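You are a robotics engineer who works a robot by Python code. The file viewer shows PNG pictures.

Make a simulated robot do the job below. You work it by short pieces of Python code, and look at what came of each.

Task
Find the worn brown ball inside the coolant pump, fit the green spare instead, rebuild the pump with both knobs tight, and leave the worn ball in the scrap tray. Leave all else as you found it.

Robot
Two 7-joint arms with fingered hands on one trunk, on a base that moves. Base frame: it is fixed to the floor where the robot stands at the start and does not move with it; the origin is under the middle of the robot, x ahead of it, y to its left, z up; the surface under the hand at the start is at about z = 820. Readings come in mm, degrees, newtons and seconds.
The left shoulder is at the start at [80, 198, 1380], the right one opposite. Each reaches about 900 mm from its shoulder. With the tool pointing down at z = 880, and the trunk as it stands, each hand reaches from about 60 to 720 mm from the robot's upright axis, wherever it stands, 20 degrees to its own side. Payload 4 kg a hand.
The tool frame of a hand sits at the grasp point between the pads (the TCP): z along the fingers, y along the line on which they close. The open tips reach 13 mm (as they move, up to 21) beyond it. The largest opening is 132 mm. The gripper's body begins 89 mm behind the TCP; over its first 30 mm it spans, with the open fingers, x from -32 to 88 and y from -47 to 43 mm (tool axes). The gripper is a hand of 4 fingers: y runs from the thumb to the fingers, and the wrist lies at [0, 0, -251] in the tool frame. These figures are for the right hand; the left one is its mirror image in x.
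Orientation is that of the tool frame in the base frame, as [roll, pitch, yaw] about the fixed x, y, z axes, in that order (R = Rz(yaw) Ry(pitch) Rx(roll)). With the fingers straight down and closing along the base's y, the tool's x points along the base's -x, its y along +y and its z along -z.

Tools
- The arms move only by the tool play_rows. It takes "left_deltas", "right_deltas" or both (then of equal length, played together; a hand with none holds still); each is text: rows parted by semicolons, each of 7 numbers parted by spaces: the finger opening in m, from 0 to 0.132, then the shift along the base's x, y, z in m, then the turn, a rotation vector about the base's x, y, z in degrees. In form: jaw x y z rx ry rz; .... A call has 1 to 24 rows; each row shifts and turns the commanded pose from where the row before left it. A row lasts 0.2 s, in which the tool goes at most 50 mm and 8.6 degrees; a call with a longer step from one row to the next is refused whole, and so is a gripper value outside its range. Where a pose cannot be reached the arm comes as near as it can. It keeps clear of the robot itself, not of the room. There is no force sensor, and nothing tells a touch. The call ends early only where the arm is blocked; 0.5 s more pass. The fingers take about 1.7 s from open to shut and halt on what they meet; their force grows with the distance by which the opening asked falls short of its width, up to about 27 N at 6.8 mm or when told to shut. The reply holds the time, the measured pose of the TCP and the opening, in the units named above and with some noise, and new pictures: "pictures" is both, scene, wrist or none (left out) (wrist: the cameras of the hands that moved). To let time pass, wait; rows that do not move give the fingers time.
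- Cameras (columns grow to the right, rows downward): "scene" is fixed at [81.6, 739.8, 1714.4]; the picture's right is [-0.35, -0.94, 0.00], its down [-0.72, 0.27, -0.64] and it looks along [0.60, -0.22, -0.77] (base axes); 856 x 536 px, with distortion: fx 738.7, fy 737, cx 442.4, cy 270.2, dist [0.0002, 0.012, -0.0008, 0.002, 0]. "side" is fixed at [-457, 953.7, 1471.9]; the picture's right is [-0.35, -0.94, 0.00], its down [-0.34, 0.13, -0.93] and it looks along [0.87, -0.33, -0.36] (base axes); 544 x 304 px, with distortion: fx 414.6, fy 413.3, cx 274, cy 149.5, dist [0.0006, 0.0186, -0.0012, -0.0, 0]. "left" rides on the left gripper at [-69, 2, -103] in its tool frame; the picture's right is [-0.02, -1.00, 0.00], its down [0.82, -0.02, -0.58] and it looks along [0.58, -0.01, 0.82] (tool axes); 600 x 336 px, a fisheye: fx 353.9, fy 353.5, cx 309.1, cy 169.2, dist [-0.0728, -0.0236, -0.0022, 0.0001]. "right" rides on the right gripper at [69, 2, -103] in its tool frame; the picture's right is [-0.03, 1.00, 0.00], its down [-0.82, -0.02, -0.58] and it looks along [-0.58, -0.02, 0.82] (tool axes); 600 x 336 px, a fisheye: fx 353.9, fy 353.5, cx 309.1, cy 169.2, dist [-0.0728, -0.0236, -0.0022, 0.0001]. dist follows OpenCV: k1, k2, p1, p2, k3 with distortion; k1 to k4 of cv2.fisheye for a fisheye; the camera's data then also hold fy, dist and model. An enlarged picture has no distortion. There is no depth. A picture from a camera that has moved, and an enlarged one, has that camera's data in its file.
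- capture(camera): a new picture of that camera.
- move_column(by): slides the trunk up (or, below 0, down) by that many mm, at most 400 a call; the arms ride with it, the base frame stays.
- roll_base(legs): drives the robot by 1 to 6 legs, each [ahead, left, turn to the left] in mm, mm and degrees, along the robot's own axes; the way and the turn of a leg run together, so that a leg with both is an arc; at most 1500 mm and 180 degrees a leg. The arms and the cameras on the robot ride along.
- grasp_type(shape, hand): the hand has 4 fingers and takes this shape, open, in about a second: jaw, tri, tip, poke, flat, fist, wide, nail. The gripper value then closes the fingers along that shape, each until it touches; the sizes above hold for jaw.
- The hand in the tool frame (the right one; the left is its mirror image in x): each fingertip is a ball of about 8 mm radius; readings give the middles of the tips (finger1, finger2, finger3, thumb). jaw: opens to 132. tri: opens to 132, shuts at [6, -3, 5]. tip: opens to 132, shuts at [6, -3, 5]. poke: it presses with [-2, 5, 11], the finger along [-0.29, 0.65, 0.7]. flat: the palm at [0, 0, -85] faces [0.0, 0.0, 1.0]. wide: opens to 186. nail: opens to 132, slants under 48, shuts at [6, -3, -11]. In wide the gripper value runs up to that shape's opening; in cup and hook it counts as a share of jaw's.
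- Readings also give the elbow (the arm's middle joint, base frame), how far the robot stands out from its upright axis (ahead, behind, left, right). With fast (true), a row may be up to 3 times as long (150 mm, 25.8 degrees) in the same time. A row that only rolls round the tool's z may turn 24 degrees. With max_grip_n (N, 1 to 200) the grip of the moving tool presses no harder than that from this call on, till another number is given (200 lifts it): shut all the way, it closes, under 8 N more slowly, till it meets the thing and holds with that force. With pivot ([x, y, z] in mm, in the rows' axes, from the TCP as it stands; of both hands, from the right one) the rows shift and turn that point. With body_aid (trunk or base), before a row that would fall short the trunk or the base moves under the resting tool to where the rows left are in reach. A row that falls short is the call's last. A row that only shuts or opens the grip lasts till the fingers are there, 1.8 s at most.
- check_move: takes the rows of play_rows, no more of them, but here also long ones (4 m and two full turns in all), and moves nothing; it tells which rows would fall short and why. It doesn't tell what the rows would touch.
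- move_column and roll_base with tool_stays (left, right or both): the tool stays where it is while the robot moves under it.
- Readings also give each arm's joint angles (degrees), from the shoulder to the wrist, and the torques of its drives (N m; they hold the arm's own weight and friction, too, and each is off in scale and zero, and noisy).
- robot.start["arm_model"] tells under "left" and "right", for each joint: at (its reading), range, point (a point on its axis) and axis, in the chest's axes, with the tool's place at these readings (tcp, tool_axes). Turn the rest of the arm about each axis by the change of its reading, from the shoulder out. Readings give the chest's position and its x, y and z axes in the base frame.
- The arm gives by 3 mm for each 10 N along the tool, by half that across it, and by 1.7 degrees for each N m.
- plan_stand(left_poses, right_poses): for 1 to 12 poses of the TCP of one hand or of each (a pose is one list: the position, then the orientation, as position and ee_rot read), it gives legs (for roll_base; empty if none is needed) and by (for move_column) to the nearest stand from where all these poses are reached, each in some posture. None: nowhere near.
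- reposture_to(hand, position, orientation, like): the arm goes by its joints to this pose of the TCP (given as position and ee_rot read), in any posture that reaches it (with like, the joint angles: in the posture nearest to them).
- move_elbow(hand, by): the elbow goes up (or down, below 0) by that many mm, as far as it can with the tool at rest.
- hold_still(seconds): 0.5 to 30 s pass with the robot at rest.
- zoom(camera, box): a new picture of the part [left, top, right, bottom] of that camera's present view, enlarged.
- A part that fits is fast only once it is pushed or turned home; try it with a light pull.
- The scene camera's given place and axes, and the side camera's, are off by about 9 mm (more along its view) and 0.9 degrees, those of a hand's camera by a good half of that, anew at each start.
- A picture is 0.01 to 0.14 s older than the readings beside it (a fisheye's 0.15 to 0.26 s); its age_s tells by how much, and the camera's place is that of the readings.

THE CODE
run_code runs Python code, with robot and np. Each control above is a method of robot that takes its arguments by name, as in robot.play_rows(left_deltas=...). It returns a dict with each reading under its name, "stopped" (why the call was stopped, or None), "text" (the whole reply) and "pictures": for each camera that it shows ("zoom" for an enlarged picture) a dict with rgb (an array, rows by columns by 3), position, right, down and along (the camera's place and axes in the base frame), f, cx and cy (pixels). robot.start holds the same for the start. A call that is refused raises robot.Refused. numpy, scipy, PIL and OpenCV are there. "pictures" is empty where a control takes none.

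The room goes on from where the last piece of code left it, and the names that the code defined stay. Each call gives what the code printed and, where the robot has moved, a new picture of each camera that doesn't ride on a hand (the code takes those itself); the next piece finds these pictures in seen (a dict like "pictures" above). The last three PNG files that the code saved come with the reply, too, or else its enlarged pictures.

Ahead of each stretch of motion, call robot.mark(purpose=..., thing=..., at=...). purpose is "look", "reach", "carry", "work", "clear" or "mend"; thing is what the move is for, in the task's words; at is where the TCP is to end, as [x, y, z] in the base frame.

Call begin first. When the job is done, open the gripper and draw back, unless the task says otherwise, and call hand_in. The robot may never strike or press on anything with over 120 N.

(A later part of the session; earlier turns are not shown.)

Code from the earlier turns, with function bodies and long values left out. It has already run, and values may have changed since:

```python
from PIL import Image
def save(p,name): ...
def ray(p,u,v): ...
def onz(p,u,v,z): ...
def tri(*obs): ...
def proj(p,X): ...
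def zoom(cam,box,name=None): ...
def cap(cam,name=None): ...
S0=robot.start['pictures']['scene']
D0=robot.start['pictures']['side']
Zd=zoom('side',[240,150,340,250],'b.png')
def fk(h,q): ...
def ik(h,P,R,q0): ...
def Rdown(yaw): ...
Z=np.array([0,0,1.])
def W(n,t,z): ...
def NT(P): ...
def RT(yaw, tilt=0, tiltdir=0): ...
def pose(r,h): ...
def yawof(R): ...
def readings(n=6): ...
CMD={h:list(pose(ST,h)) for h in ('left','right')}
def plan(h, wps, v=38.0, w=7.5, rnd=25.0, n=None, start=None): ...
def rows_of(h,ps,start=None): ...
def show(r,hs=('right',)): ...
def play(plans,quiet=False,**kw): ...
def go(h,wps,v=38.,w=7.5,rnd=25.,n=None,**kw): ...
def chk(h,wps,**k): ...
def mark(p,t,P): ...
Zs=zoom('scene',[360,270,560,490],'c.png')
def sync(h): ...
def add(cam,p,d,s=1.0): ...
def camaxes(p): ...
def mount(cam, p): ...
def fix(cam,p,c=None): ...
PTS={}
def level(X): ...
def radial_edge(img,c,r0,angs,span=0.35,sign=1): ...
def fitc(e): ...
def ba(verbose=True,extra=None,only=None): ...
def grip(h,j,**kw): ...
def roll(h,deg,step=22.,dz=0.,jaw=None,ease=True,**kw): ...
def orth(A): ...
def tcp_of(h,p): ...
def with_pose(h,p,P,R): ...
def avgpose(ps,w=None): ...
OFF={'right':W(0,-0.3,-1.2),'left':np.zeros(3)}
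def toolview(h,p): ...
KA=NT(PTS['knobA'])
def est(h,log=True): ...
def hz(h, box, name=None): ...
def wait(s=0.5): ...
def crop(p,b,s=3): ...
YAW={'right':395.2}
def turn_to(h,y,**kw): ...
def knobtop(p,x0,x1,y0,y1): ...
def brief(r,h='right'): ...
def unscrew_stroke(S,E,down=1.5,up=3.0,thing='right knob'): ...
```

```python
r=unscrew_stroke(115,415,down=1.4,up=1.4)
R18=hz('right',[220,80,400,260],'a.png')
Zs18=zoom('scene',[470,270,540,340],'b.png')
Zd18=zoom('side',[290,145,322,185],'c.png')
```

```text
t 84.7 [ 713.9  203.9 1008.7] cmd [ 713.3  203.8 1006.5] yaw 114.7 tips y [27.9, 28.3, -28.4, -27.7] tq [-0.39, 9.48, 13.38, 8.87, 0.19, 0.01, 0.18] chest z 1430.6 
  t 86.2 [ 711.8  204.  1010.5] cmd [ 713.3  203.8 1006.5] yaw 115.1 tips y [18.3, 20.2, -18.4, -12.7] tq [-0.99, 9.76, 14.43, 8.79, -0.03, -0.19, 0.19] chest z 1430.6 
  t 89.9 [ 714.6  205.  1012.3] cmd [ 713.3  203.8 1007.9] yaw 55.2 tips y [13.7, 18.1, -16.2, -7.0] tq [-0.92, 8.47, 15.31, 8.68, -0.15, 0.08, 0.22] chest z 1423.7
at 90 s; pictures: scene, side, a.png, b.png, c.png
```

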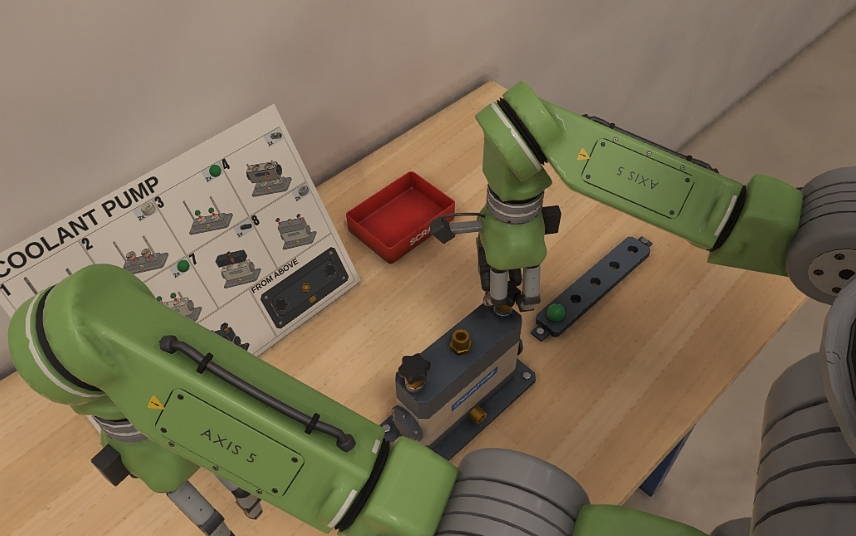

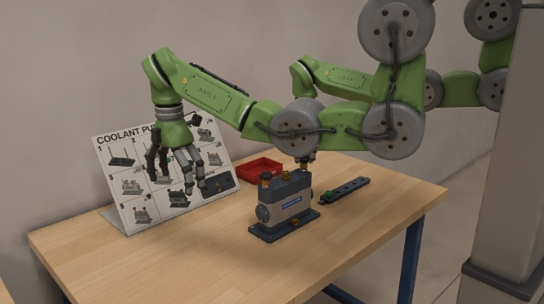

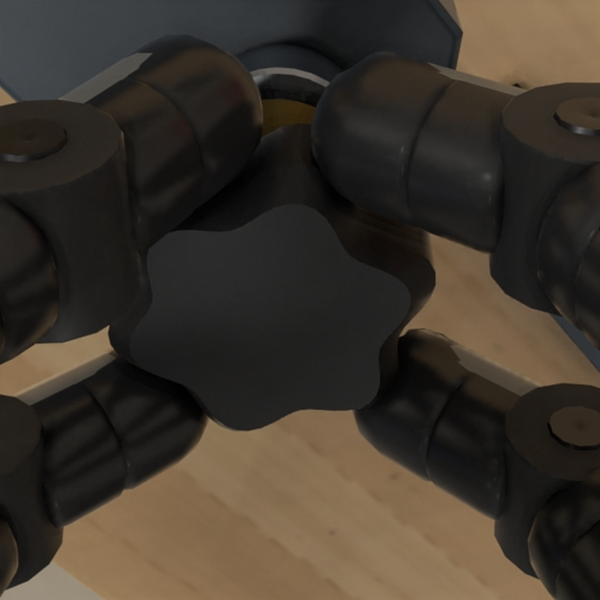

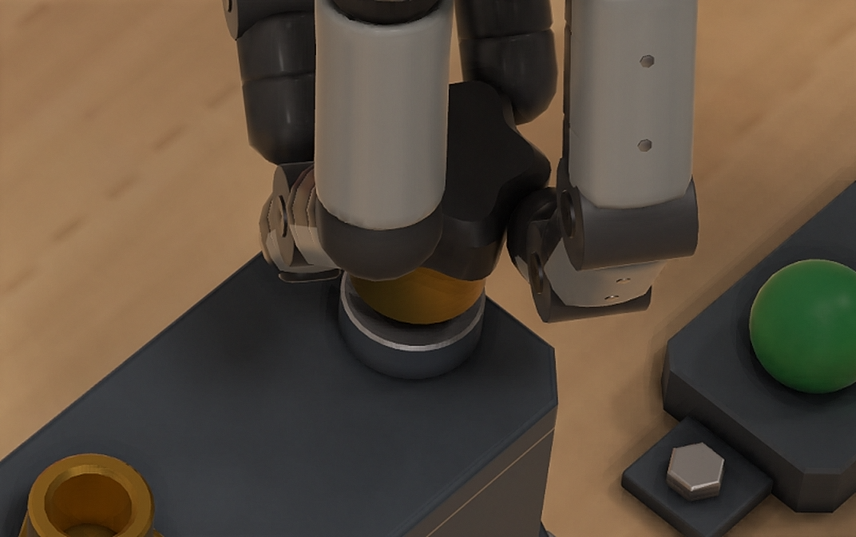

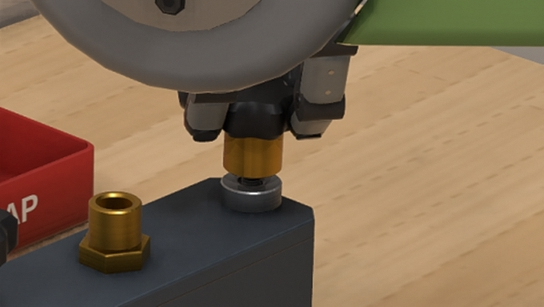

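```python
r=go('right',[(CMD['right'][0]+Z*4,None,None)],n=2,quiet=True);brief(r)
R19=hz('right',[220,80,400,260],'a.png')
Zs19=zoom('scene',[470,270,540,340],'b.png')
Zd19=zoom('side',[290,145,322,185],'c.png')
```

```text
t 90.8 [ 713.9  205.2 1017.1] cmd [ 713.3  203.8 1011.9] yaw 55.0 tips y [13.7, 18.1, -16.2, -8.7] tq [0.24, 8.83, 15.0, 8.42, -0.43, -0.22, 0.19] chest z 1420.8
at 91 s; pictures: scene, side, a.png, b.png, c.png
```

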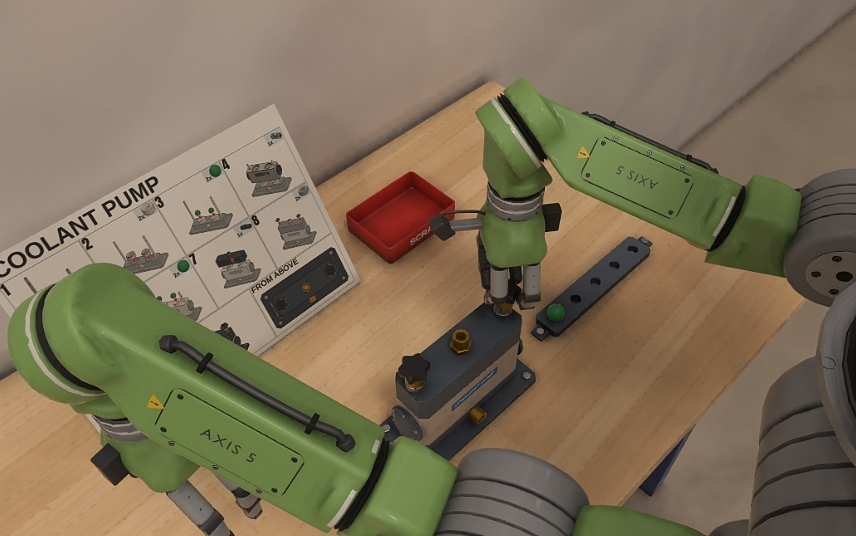

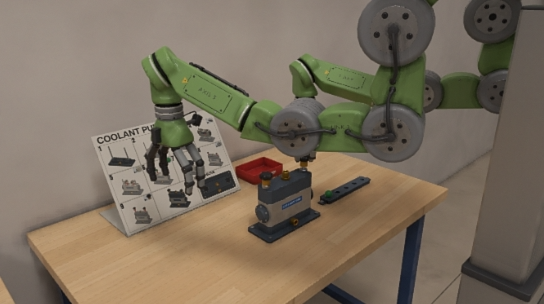

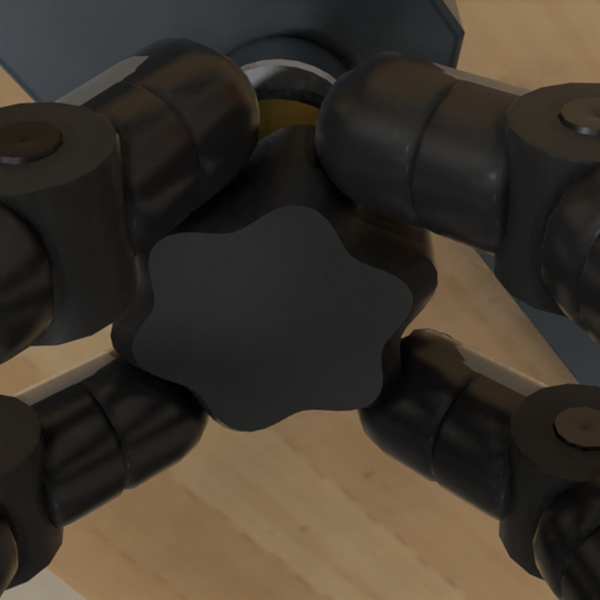

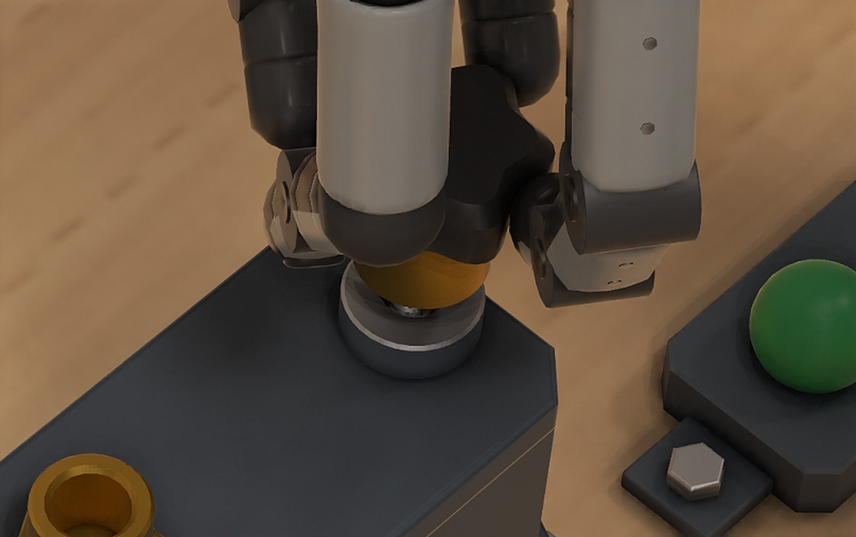

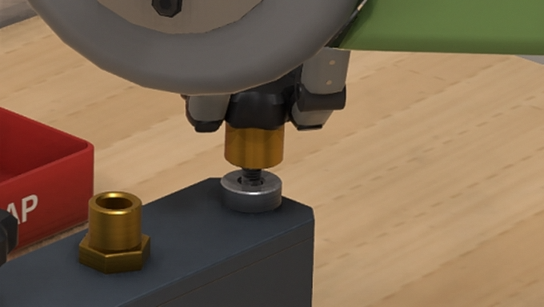

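```python
OFF['right']=W(0.4,0.4,3.5)
PKB=W(600,140,851)
mark('carry','right knob',PKB)
r=go('right',[(CMD['right'][0]+Z*24,None,None)],v=9,quiet=True);brief(r)
R20=hz('right',[220,30,400,260],'a.png')
Zs20=zoom('scene',[470,260,540,330],'b.png')
Zd20=zoom('side',[290,145,322,185],'c.png')
```

```text
t 92.3 [ 712.6  204.3 1039.9] cmd [ 713.3  203.8 1035.9] yaw 54.9 tips y [13.7, 18.1, -16.2, -7.5] tq [-0.84, 8.87, 15.12, 8.76, 0.04, 0.05, 0.24] chest z 1416.5
at 92 s; pictures: scene, side, a.png, b.png, c.png
```

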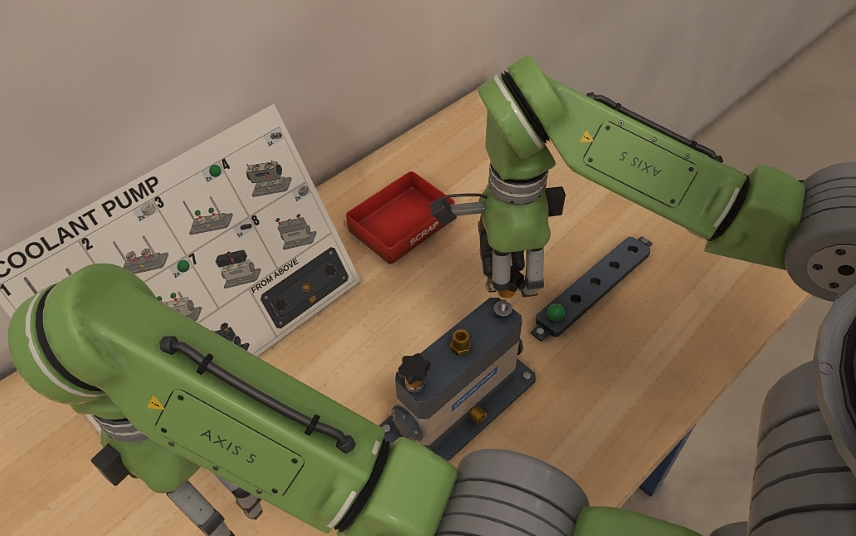

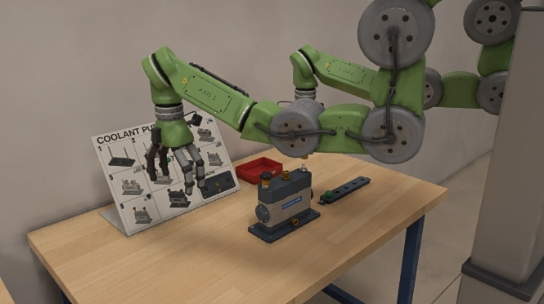

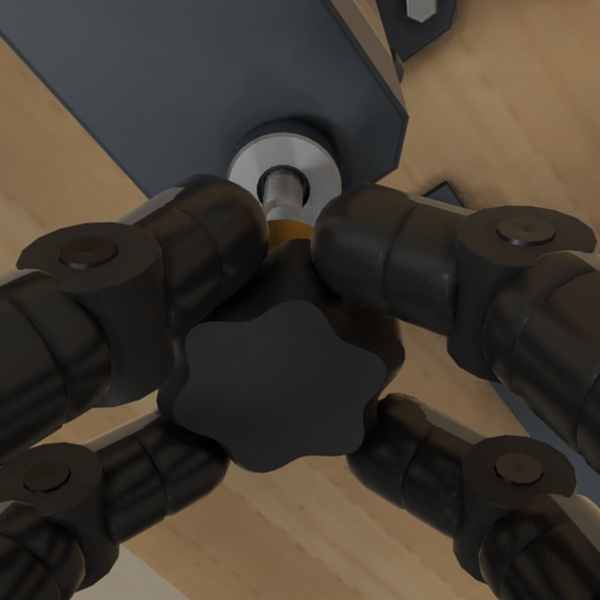

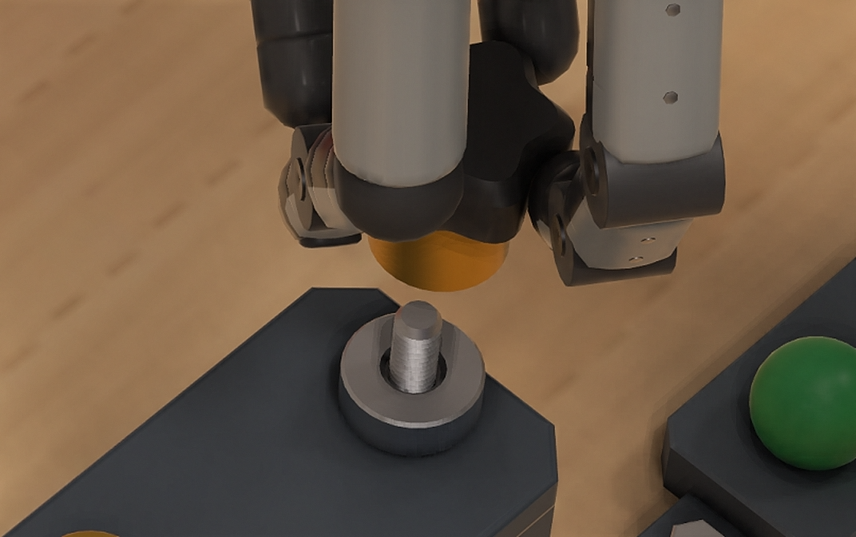

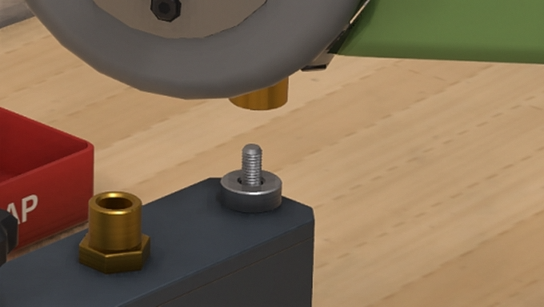

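```python
RODB_s=Zs20;RODB_d=Zd20
add('scene',Zs20,{'rodB':(418,317)},1.5);add('side',Zd20,{'rodB':(252,147)},1.2)
def A(n,t,z,h='right'): return W(n,t,z)-OFF[h]
def gof(h,wps,**kw):
    try: return go(h,wps,w=16,**kw)
    except robot.Refused as e:
        print('refused:',str(e)[:200]);return go(h,wps,**kw)
wps=[(A(660,160,1040),RT(375),None),(A(603,140,1000),RT(330),None),(A(600,140,858),RT(270),None)]
chk('right',wps,w=16)
r=gof('right',wps,v=32,rnd=40);YAW['right']=270
R21=hz('right',[220,30,400,260],'a.png')
c=proj(fix('scene',S0),W(600,140,840))[0];Zs21=zoom('scene',[c[0]-40,c[1]-40,c[0]+40,c[1]+30],'b.png')
c=proj(fix('side',D0),W(600,140,835))[0];Zd21=zoom('side',[c[0]-20,c[1]-18,c[0]+20,c[1]+14],'c.png')
```

```text
every row is in reach
right fingertips at the last pose, as now bent (base frame): [[490.0, 344.0, 855.0], [472.0, 375.0, 854.0], [503.0, 389.0, 855.0], [510.0, 350.0, 854.0]]
refused: row 2 steps farther than a row can; nothing moved
right t 97.1 NT [600.2 139.9 859.5] yaw 270.1 err [0.6 0.3 5. ] [-0.3  0.3  0.1] open 10.2 stopped None
   tips [[18.8, 13.7, 4.1], [-17.2, 18.1, 5.0], [-17.5, -16.2, 3.5], [21.1, -7.5, 5.7]] q [-20.1, -30.1, 44.9, 81.5, 139.6, 119.0, -20.0] tq [-0.4, 3.22, 11.44, 9.2, 0.13, -0.04, 0.15]
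at 97 s; pictures: scene, side, a.png, b.png, c.png
```

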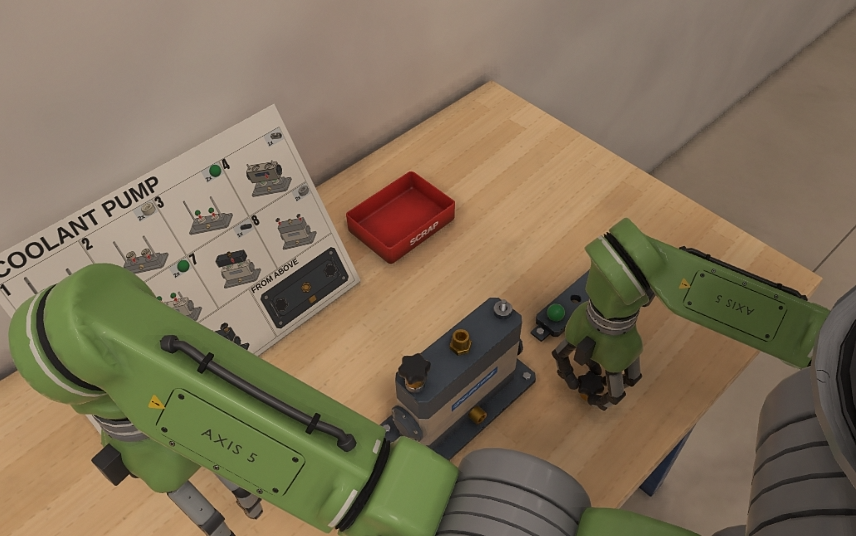

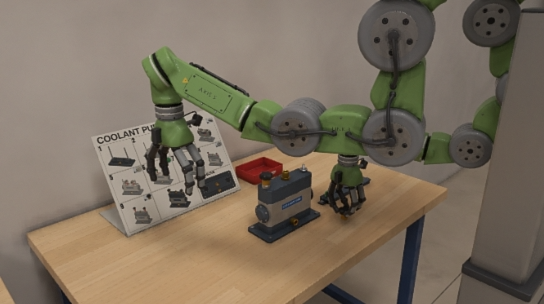

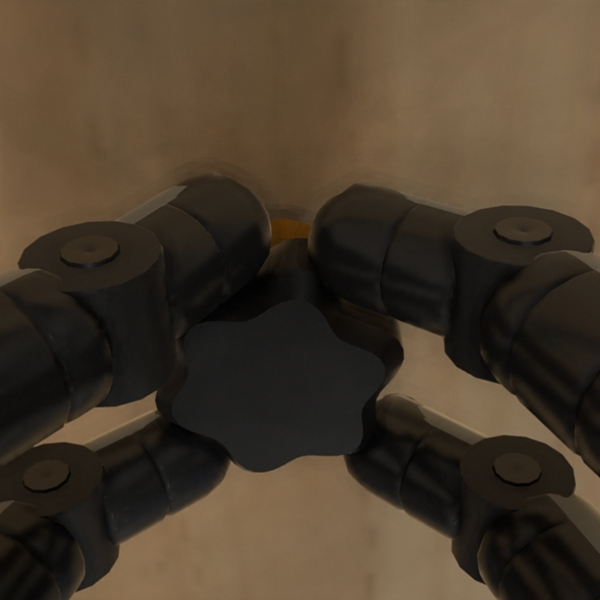

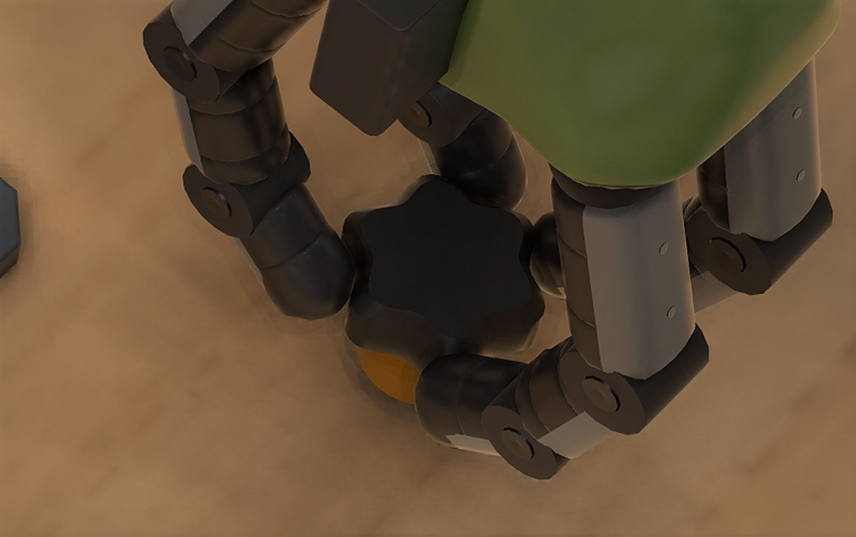

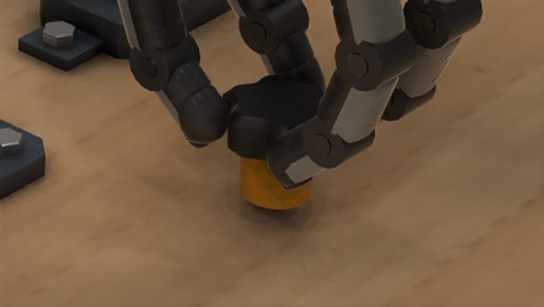

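```python
print(NT(tri((fix('scene',Zs),333,510),(fix('side',Zd),205,286))[0]),NT(tri((fix('scene',Zs),226,405),(fix('side',Zd),143,250))[0]))
print(NT(tri((fix('scene',Zs20),418,317),(fix('side',Zd20),252,147))[0]))
r=go('right',[(CMD['right'][0]-Z*8,None,None)],n=3,quiet=True);brief(r)
c=proj(fix('side',D0),W(600,140,835))[0];Zd21=zoom('side',[c[0]-20,c[1]-18,c[0]+20,c[1]+14],'c.png')
```

```text
[671.2 390.9 822.4] [756.5 391.2 821.9]
[713.4 205.  990.8]
  t 98.0 [599.2 140.  852.2] cmd [599.6 139.6 846.5] yaw 270.2 tips y [13.7, 18.1, -16.2, -7.5] tq [-0.16, 2.79, 11.26, 8.85, 0.03, 0.02, 0.18] chest z 1412.7
at 98 s; pictures: scene, side, c.png
```

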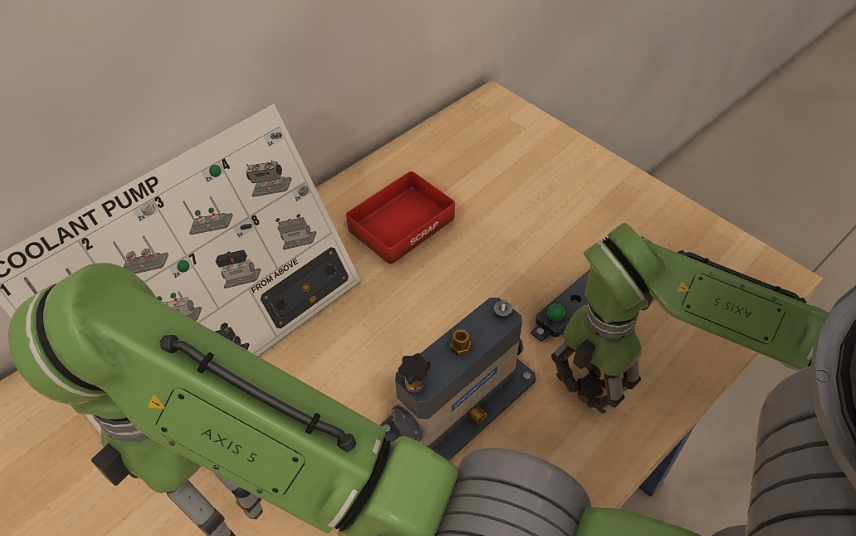

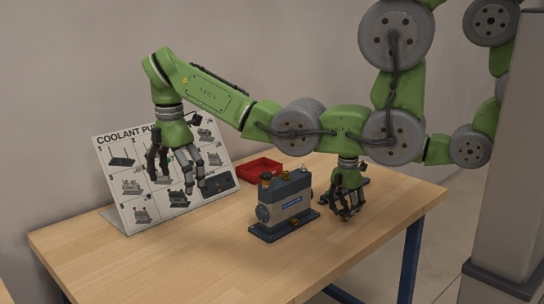

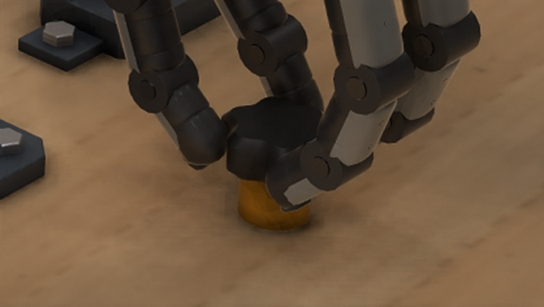

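```python
r=go('right',[(CMD['right'][0]-Z*1.5,None,None)],n=1,quiet=True);brief(r)
mark('clear','right knob',W(600,140,900))
r=grip('right',0.046,quiet=True);brief(r)
PARKB=(CMD['right'][0].copy(),CMD['right'][1].copy())
RkB=hz('right',[220,80,400,260],'b.png')
OFF['right']=W(0.2,0.3,4.5)
mark('reach','left knob',W(KA[0],KA[1],1007))
wps=[(A(600,140,900),None,None),(A(615,200,1030),RT(215),None),(A(690,330,1055),RT(140),None),(A(KA[0],KA[1],1040),RT(119.4),None)]
chk('right',wps)
r=go('right',wps,v=40,rnd=40);YAW['right']=119.4
RA1=hz('right',[220,50,400,230],'a.png')
print(proj(fix('right',RA1),PTS['knobA']))
c=proj(fix('scene',S0),W(600,140,840))[0];ZkB=zoom('scene',[c[0]-40,c[1]-40,c[0]+40,c[1]+30],'c.png')
```

```text
t 98.5 [599.6 139.8 851.8] cmd [599.6 139.6 845. ] yaw 270.2 tips y [13.7, 18.1, -15.5, -7.5] tq [-0.61, 3.49, 10.07, 7.75, 0.15, -0.09, 0.27] chest z 1412.7 
  t 99.6 [599.6 140.  849.4] cmd [599.6 139.6 845. ] yaw 270.2 tips y [30.1, 31.3, -31.3, -31.2] tq [-0.81, 3.09, 11.05, 8.91, 0.06, 0.01, 0.19] chest z 1412.6 
every row is in reach
right fingertips at the last pose, as now bent (base frame): [[519.0, 645.0, 1035.0], [548.0, 623.0, 1035.0], [510.0, 574.0, 1035.0], [482.0, 595.0, 1035.0]]
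right t 104.9 NT [ 712.4  357.5 1040.6] yaw 119.5 err [-0.7  1.5  5.1] [0.1 0.1 0.1] open 46.4 stopped None
   tips [[17.6, 30.1, 5.3], [-18.0, 31.3, 4.1], [-18.0, -31.3, 4.2], [18.3, -31.2, 6.2]] q [-38.8, 18.0, 38.3, 56.1, 120.7, 147.0, 130.2] tq [-0.73, 12.34, 14.66, 9.01, 0.23, -0.06, 0.21]
[[272.7 273.7]]
at 105 s; pictures: scene, side, b.png, a.png, c.png
```

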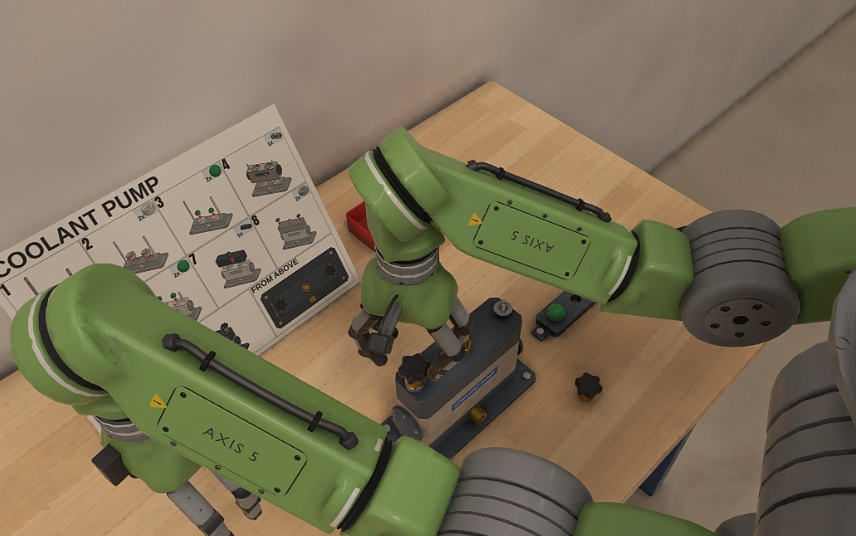

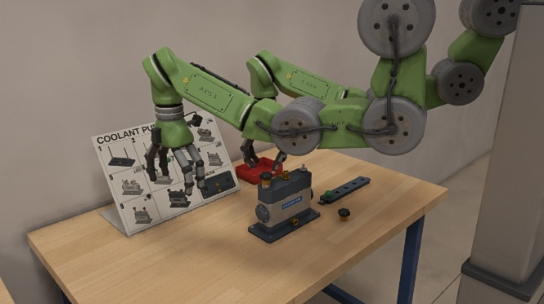

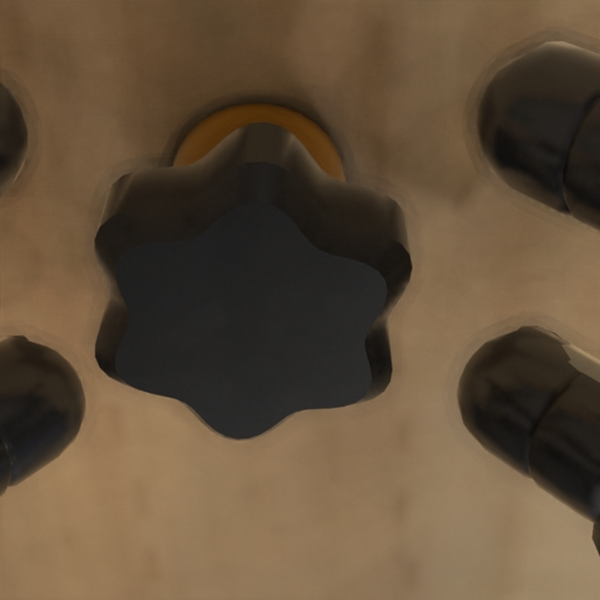

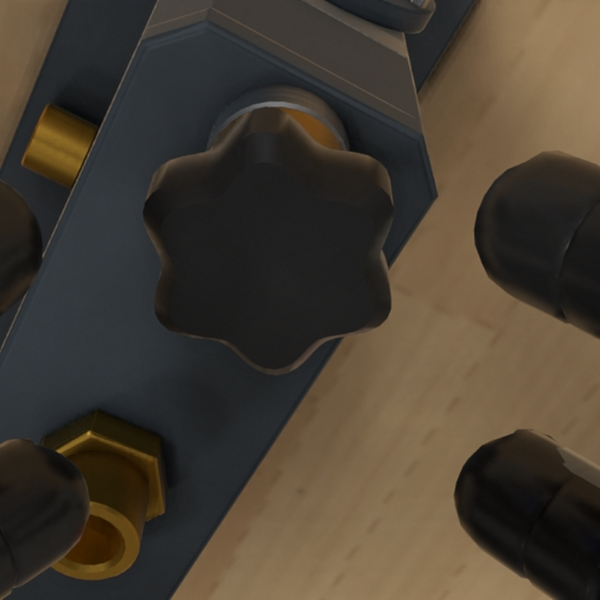

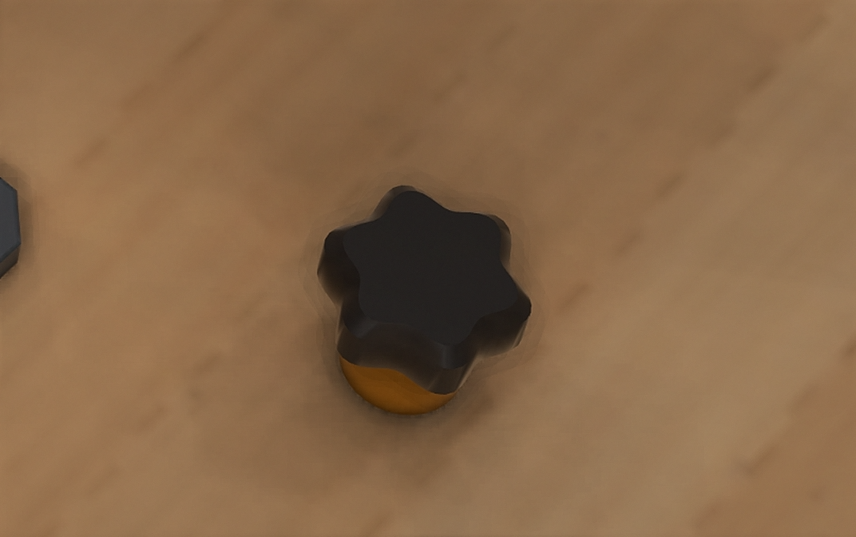

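```python
X=onz(fix('right',RA1),272,277,1008.3);Pe=est('right')[0];print(NT(X),NT(Pe),NT(Pe-CMD['right'][0]))
add('right',RA1,{'knobA':(272,277)},2.5)
d=NT(X-Pe);tg=CMD['right'][0]+W(d[0],d[1],0);tg[2]=1007-OFF['right'][2]
r=go('right',[(tg,None,0.042)],v=18,quiet=True);brief(r)
r=grip('right',0.0,max_grip_n=12,quiet=True);brief(r)
RA2=hz('right',[220,80,400,260])
mark('work','left knob',CMD['right'][0])
r=turn_to('right',209.4,step=12,quiet=True);brief(r)
RA3=hz('right',[220,80,400,260])
Image.fromarray(np.hstack([RA2['rgb'],RA3['rgb']])).save('a.png')
ZA3=zoom('scene',[385,340,455,410],'b.png')
```

```text
[ 713.5  355.8 1008.3] [ 713.1  356.9 1040.7] [-0.   1.   5.2]
  t 106.7 [ 713.6  355.  1007. ] cmd [ 713.5  354.8 1002.5] yaw 119.7 tips y [28.0, 27.9, -29.1, -28.7] tq [-0.72, 12.4, 14.47, 9.12, 0.17, -0.02, 0.26] chest z 1433.1 
  t 108.0 [ 713.9  354.9 1006.8] cmd [ 713.5  354.8 1002.5] yaw 119.7 tips y [19.6, 16.2, -13.8, -19.0] tq [-0.11, 12.28, 14.1, 8.44, -0.08, -0.33, 0.32] chest z 1433.2 
  t 110.2 [ 716.6  356.1 1003.8] cmd [ 713.5  354.8 1002.5] yaw 209.5 tips y [13.2, 6.4, -5.4, -10.7] tq [-1.78, 12.67, 16.37, 9.3, 0.27, 0.92, 0.23] chest z 1432.6
at 110 s; pictures: scene, side, a.png, b.png
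```

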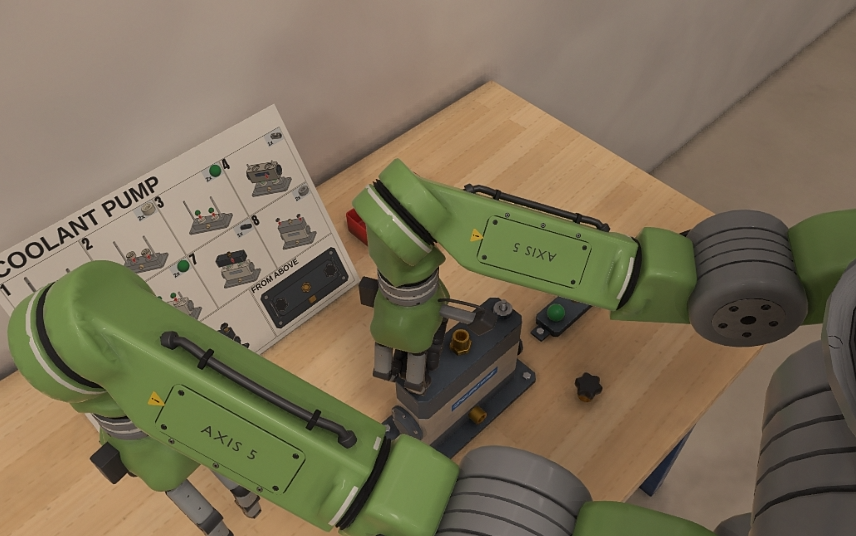

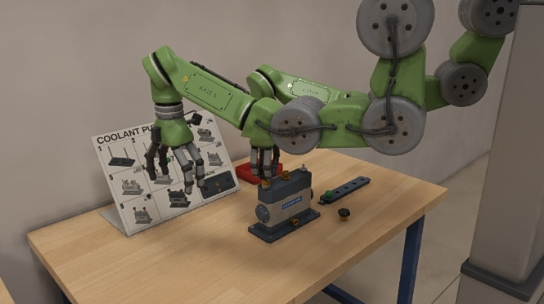

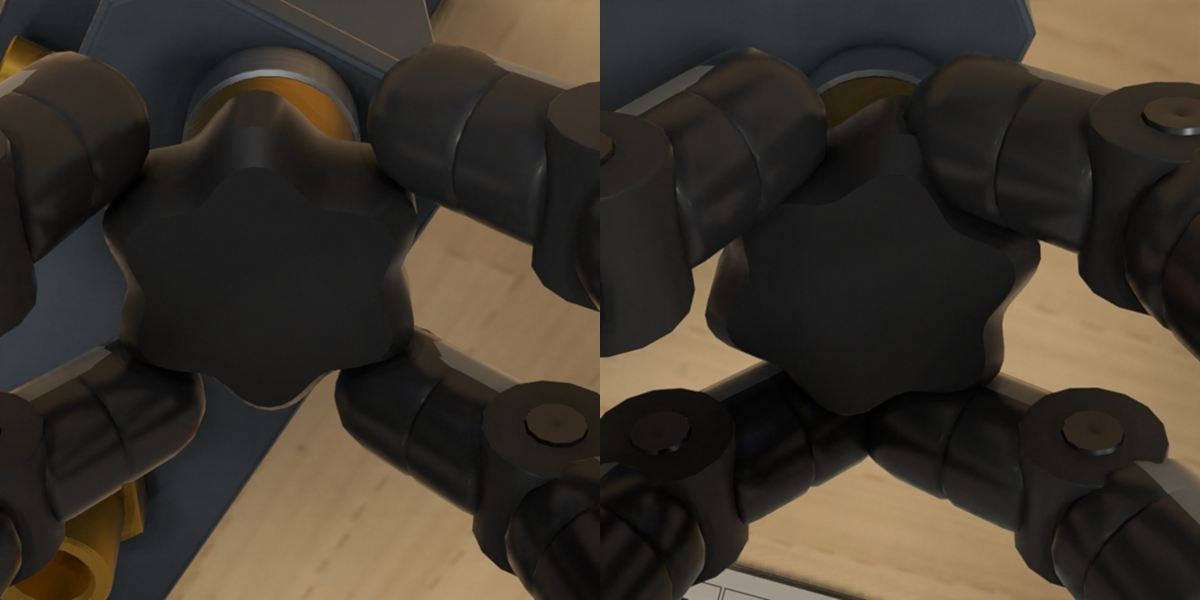

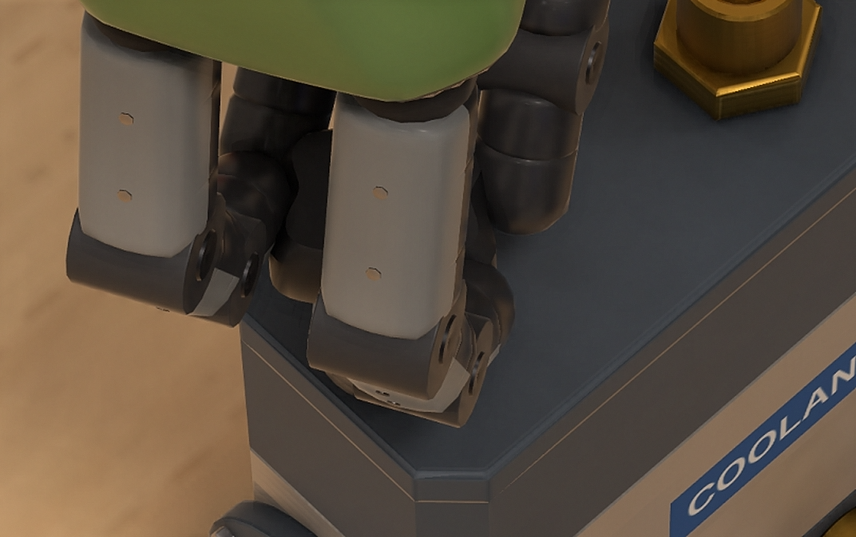

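```python
r=turn_to('right',420,step=21,dz=0.5,max_grip_n=9,quiet=True);brief(r);print(r['right_joint angles'])
RA4=hz('right',[220,80,400,260],'a.png')
ZA4=zoom('scene',[385,340,455,410],'b.png')
ZdA4=zoom('side',[250,158,282,198],'c.png')
```

```text
t 113.0 [ 711.4  354.2 1005.2] cmd [ 713.5  354.8 1003. ] yaw 60.2 tips y [11.7, 6.4, -5.7, -10.7] tq [-0.5, 13.91, 17.37, 11.23, -0.1, -1.01, 0.16] chest z 1428.9 
[-38.7, 9.4, 69.2, 16.7, 140.4, 117.7, -150.8]
at 113 s; pictures: scene, side, a.png, b.png, c.png
```

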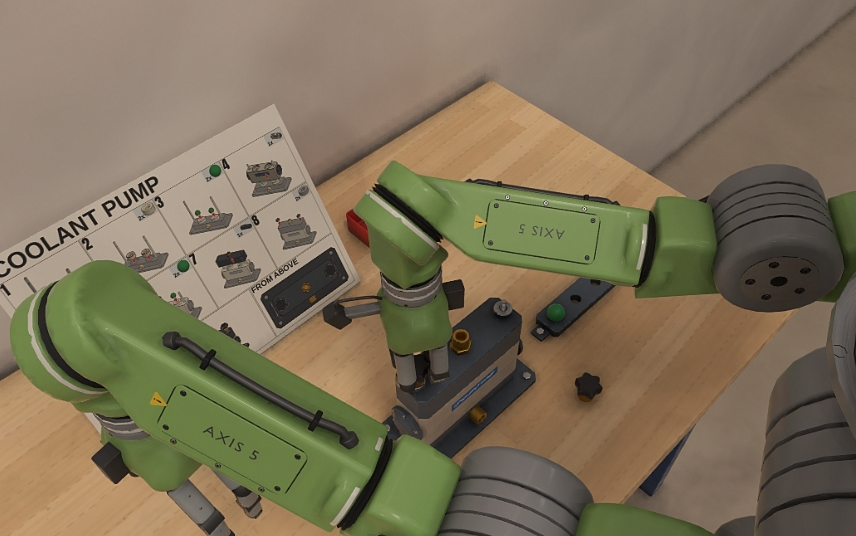

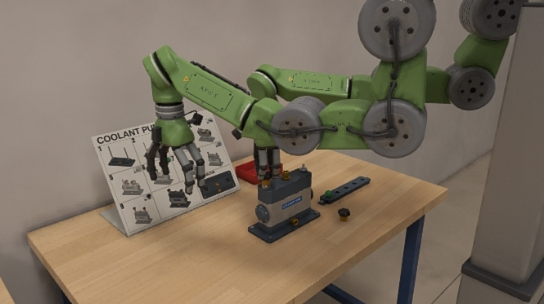

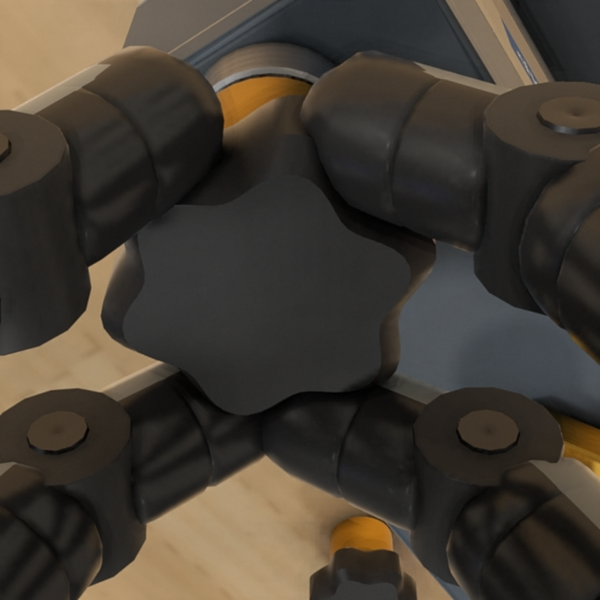

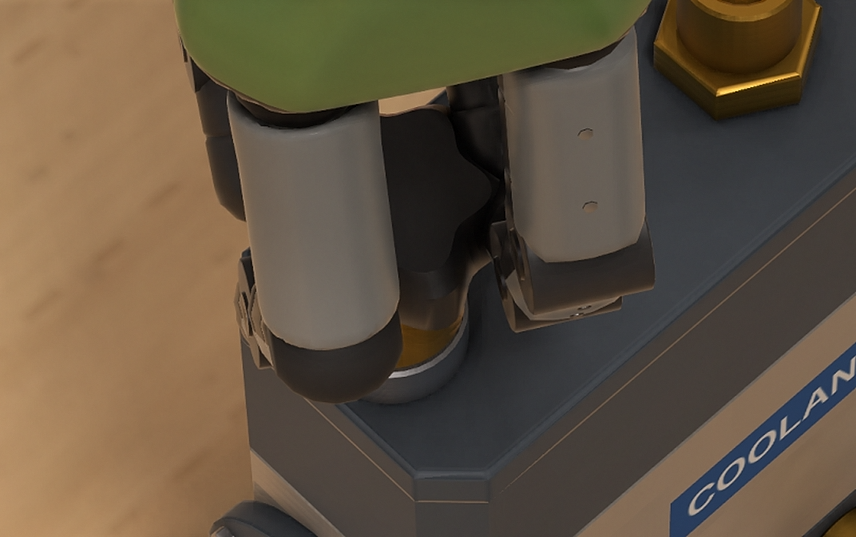

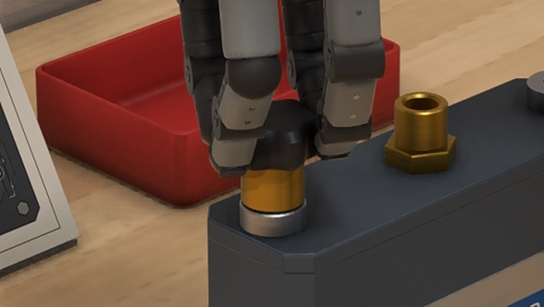

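```python
r=unscrew_stroke(106,428,down=-0.3,up=1.1,thing='left knob')
a=hz('right',[220,80,400,260])
r=unscrew_stroke(122,428,down=0,up=1.1,thing='left knob')
b=hz('right',[220,80,400,260])
Image.fromarray(np.hstack([a['rgb'],b['rgb']])).save('a.png')
ZdA4=zoom('side',[250,158,282,198],'c.png')
```

```text
t 118.8 [ 715.6  354.  1007. ] cmd [ 713.5  354.8 1003.3] yaw 105.7 tips y [26.8, 28.2, -27.7, -27.7] tq [-1.18, 12.22, 14.23, 8.78, 0.05, 0.17, 0.12] chest z 1430.0 
  t 120.1 [ 713.7  354.7 1007.5] cmd [ 713.5  354.8 1003.3] yaw 106.2 tips y [19.5, 13.9, -15.5, -19.7] tq [-0.71, 11.88, 13.7, 8.56, 0.06, 0.22, 0.18] chest z 1430.0 
  t 123.9 [ 713.6  353.7 1007.8] cmd [ 713.5  354.8 1004.4] yaw 67.9 tips y [16.9, 8.7, -12.7, -18.4] tq [-1.67, 13.28, 16.41, 10.23, 0.46, -0.57, 0.25] chest z 1433.1 
  t 129.6 [ 713.3  355.8 1008.4] cmd [ 713.5  354.8 1004.4] yaw 122.0 tips y [28.3, 28.2, -28.2, -28.7] tq [-1.15, 12.88, 13.96, 8.3, 0.19, 0.0, 0.18] chest z 1432.5 
  t 130.9 [ 713.7  356.  1008.6] cmd [ 713.5  354.8 1004.4] yaw 122.2 tips y [19.2, 14.7, -15.0, -20.3] tq [-1.05, 12.03, 13.76, 8.22, 0.11, 0.27, 0.18] chest z 1432.5 
  t 134.8 [ 712.1  353.3 1009.4] cmd [ 713.5  354.8 1005.5] yaw 68.1 tips y [16.0, 8.9, -12.0, -16.6] tq [-3.0, 14.05, 16.78, 10.45, 0.89, -0.25, 0.23] chest z 1432.9
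at 135 s; pictures: scene, side, a.png, c.png
```

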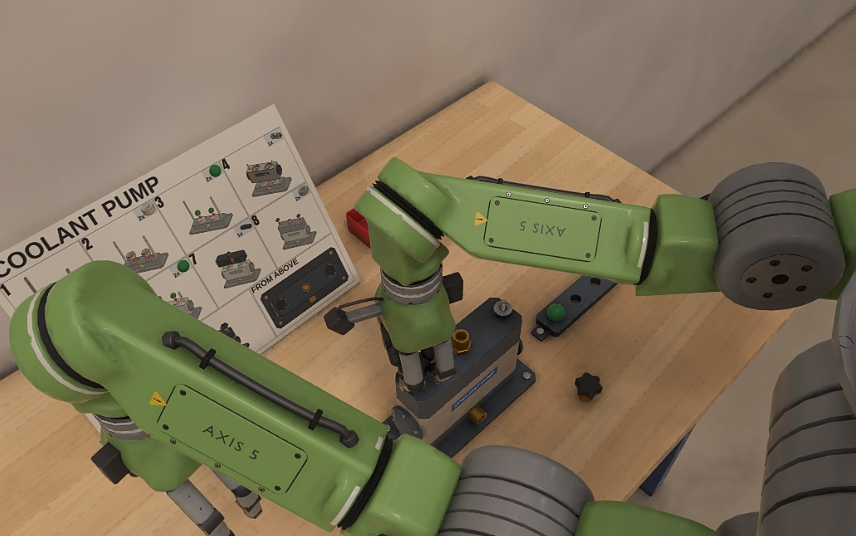

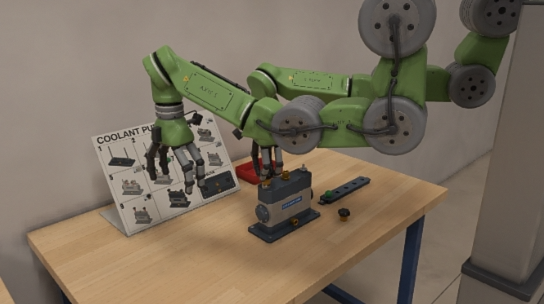

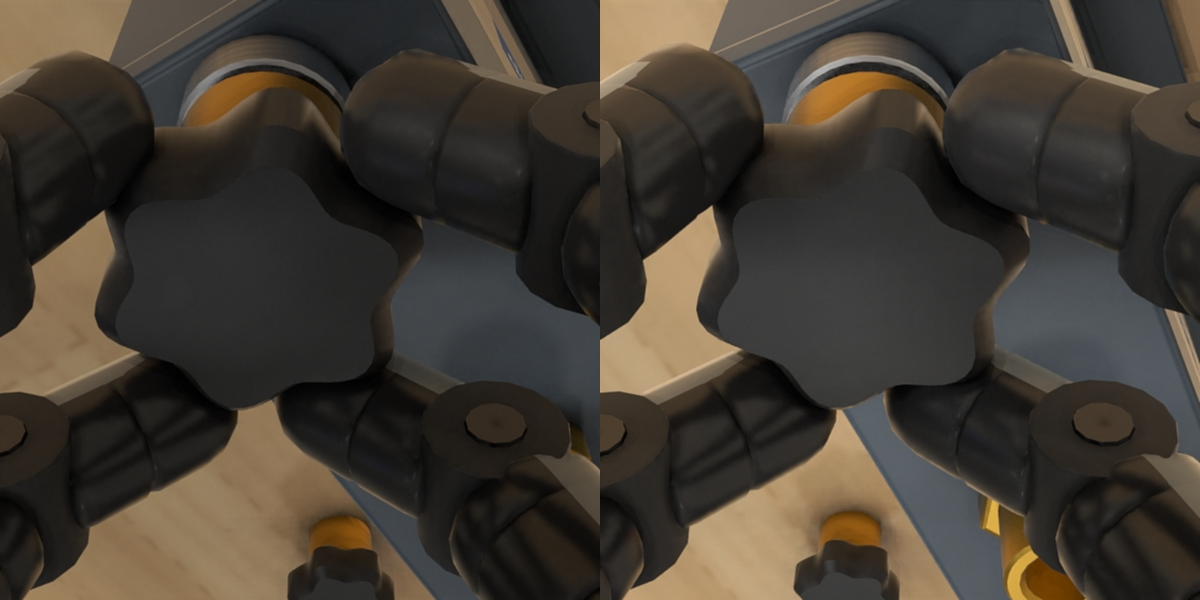

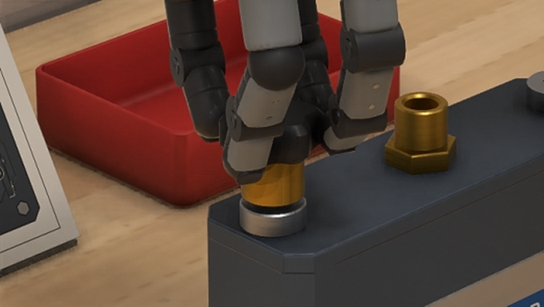

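```python
CMD['right'][0]=CMD['right'][0]  # unchanged
mark('reach','left knob',CMD['right'][0])
grip('right',0.040,quiet=True)
brief(turn_to('right',116,quiet=True,step=23))
a=hz('right',[220,80,400,260]);print(proj(fix('right',a),PTS['knobA']+Z*3))
brief(go('right',[(CMD['right'][0]+W(0,0.8,-0.5),None,0.040)],n=1,quiet=True))
brief(grip('right',0.0,max_grip_n=9,quiet=True))
mark('work','left knob',CMD['right'][0])
brief(turn_to('right',428,step=21,dz=1.3,quiet=True))
b=hz('right',[220,80,400,260])
Image.fromarray(np.hstack([a['rgb'],b['rgb']])).save('a.png')
ZdA4=zoom('side',[250,158,282,198],'c.png')
```

```text
t 139.8 [ 714.   355.6 1010.7] cmd [ 713.5  354.8 1005.5] yaw 115.6 tips y [28.3, 28.3, -27.9, -28.0] tq [-1.07, 12.6, 13.59, 8.51, 0.18, -0.02, 0.24] chest z 1432.7 
[[262.6 290.4]]
  t 140.5 [ 714.4  355.3 1009.7] cmd [ 713.5  355.6 1005. ] yaw 115.8 tips y [28.3, 28.3, -27.9, -28.0] tq [-0.85, 12.95, 13.82, 8.22, 0.19, -0.03, 0.31] chest z 1432.6 
  t 141.8 [ 714.6  355.5 1009.6] cmd [ 713.5  355.6 1005. ] yaw 115.8 tips y [16.1, 14.3, -18.6, -17.0] tq [-0.69, 12.68, 14.04, 9.22, -0.01, -0.13, 0.17] chest z 1433.6 
  t 145.5 [ 712.9  354.9 1009.6] cmd [ 713.5  355.6 1006.3] yaw 67.9 tips y [13.9, 12.6, -15.6, -14.9] tq [-0.56, 13.68, 17.0, 11.02, 0.11, -0.28, 0.25] chest z 1433.6
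at 145 s; pictures: scene, side, a.png, c.png
```

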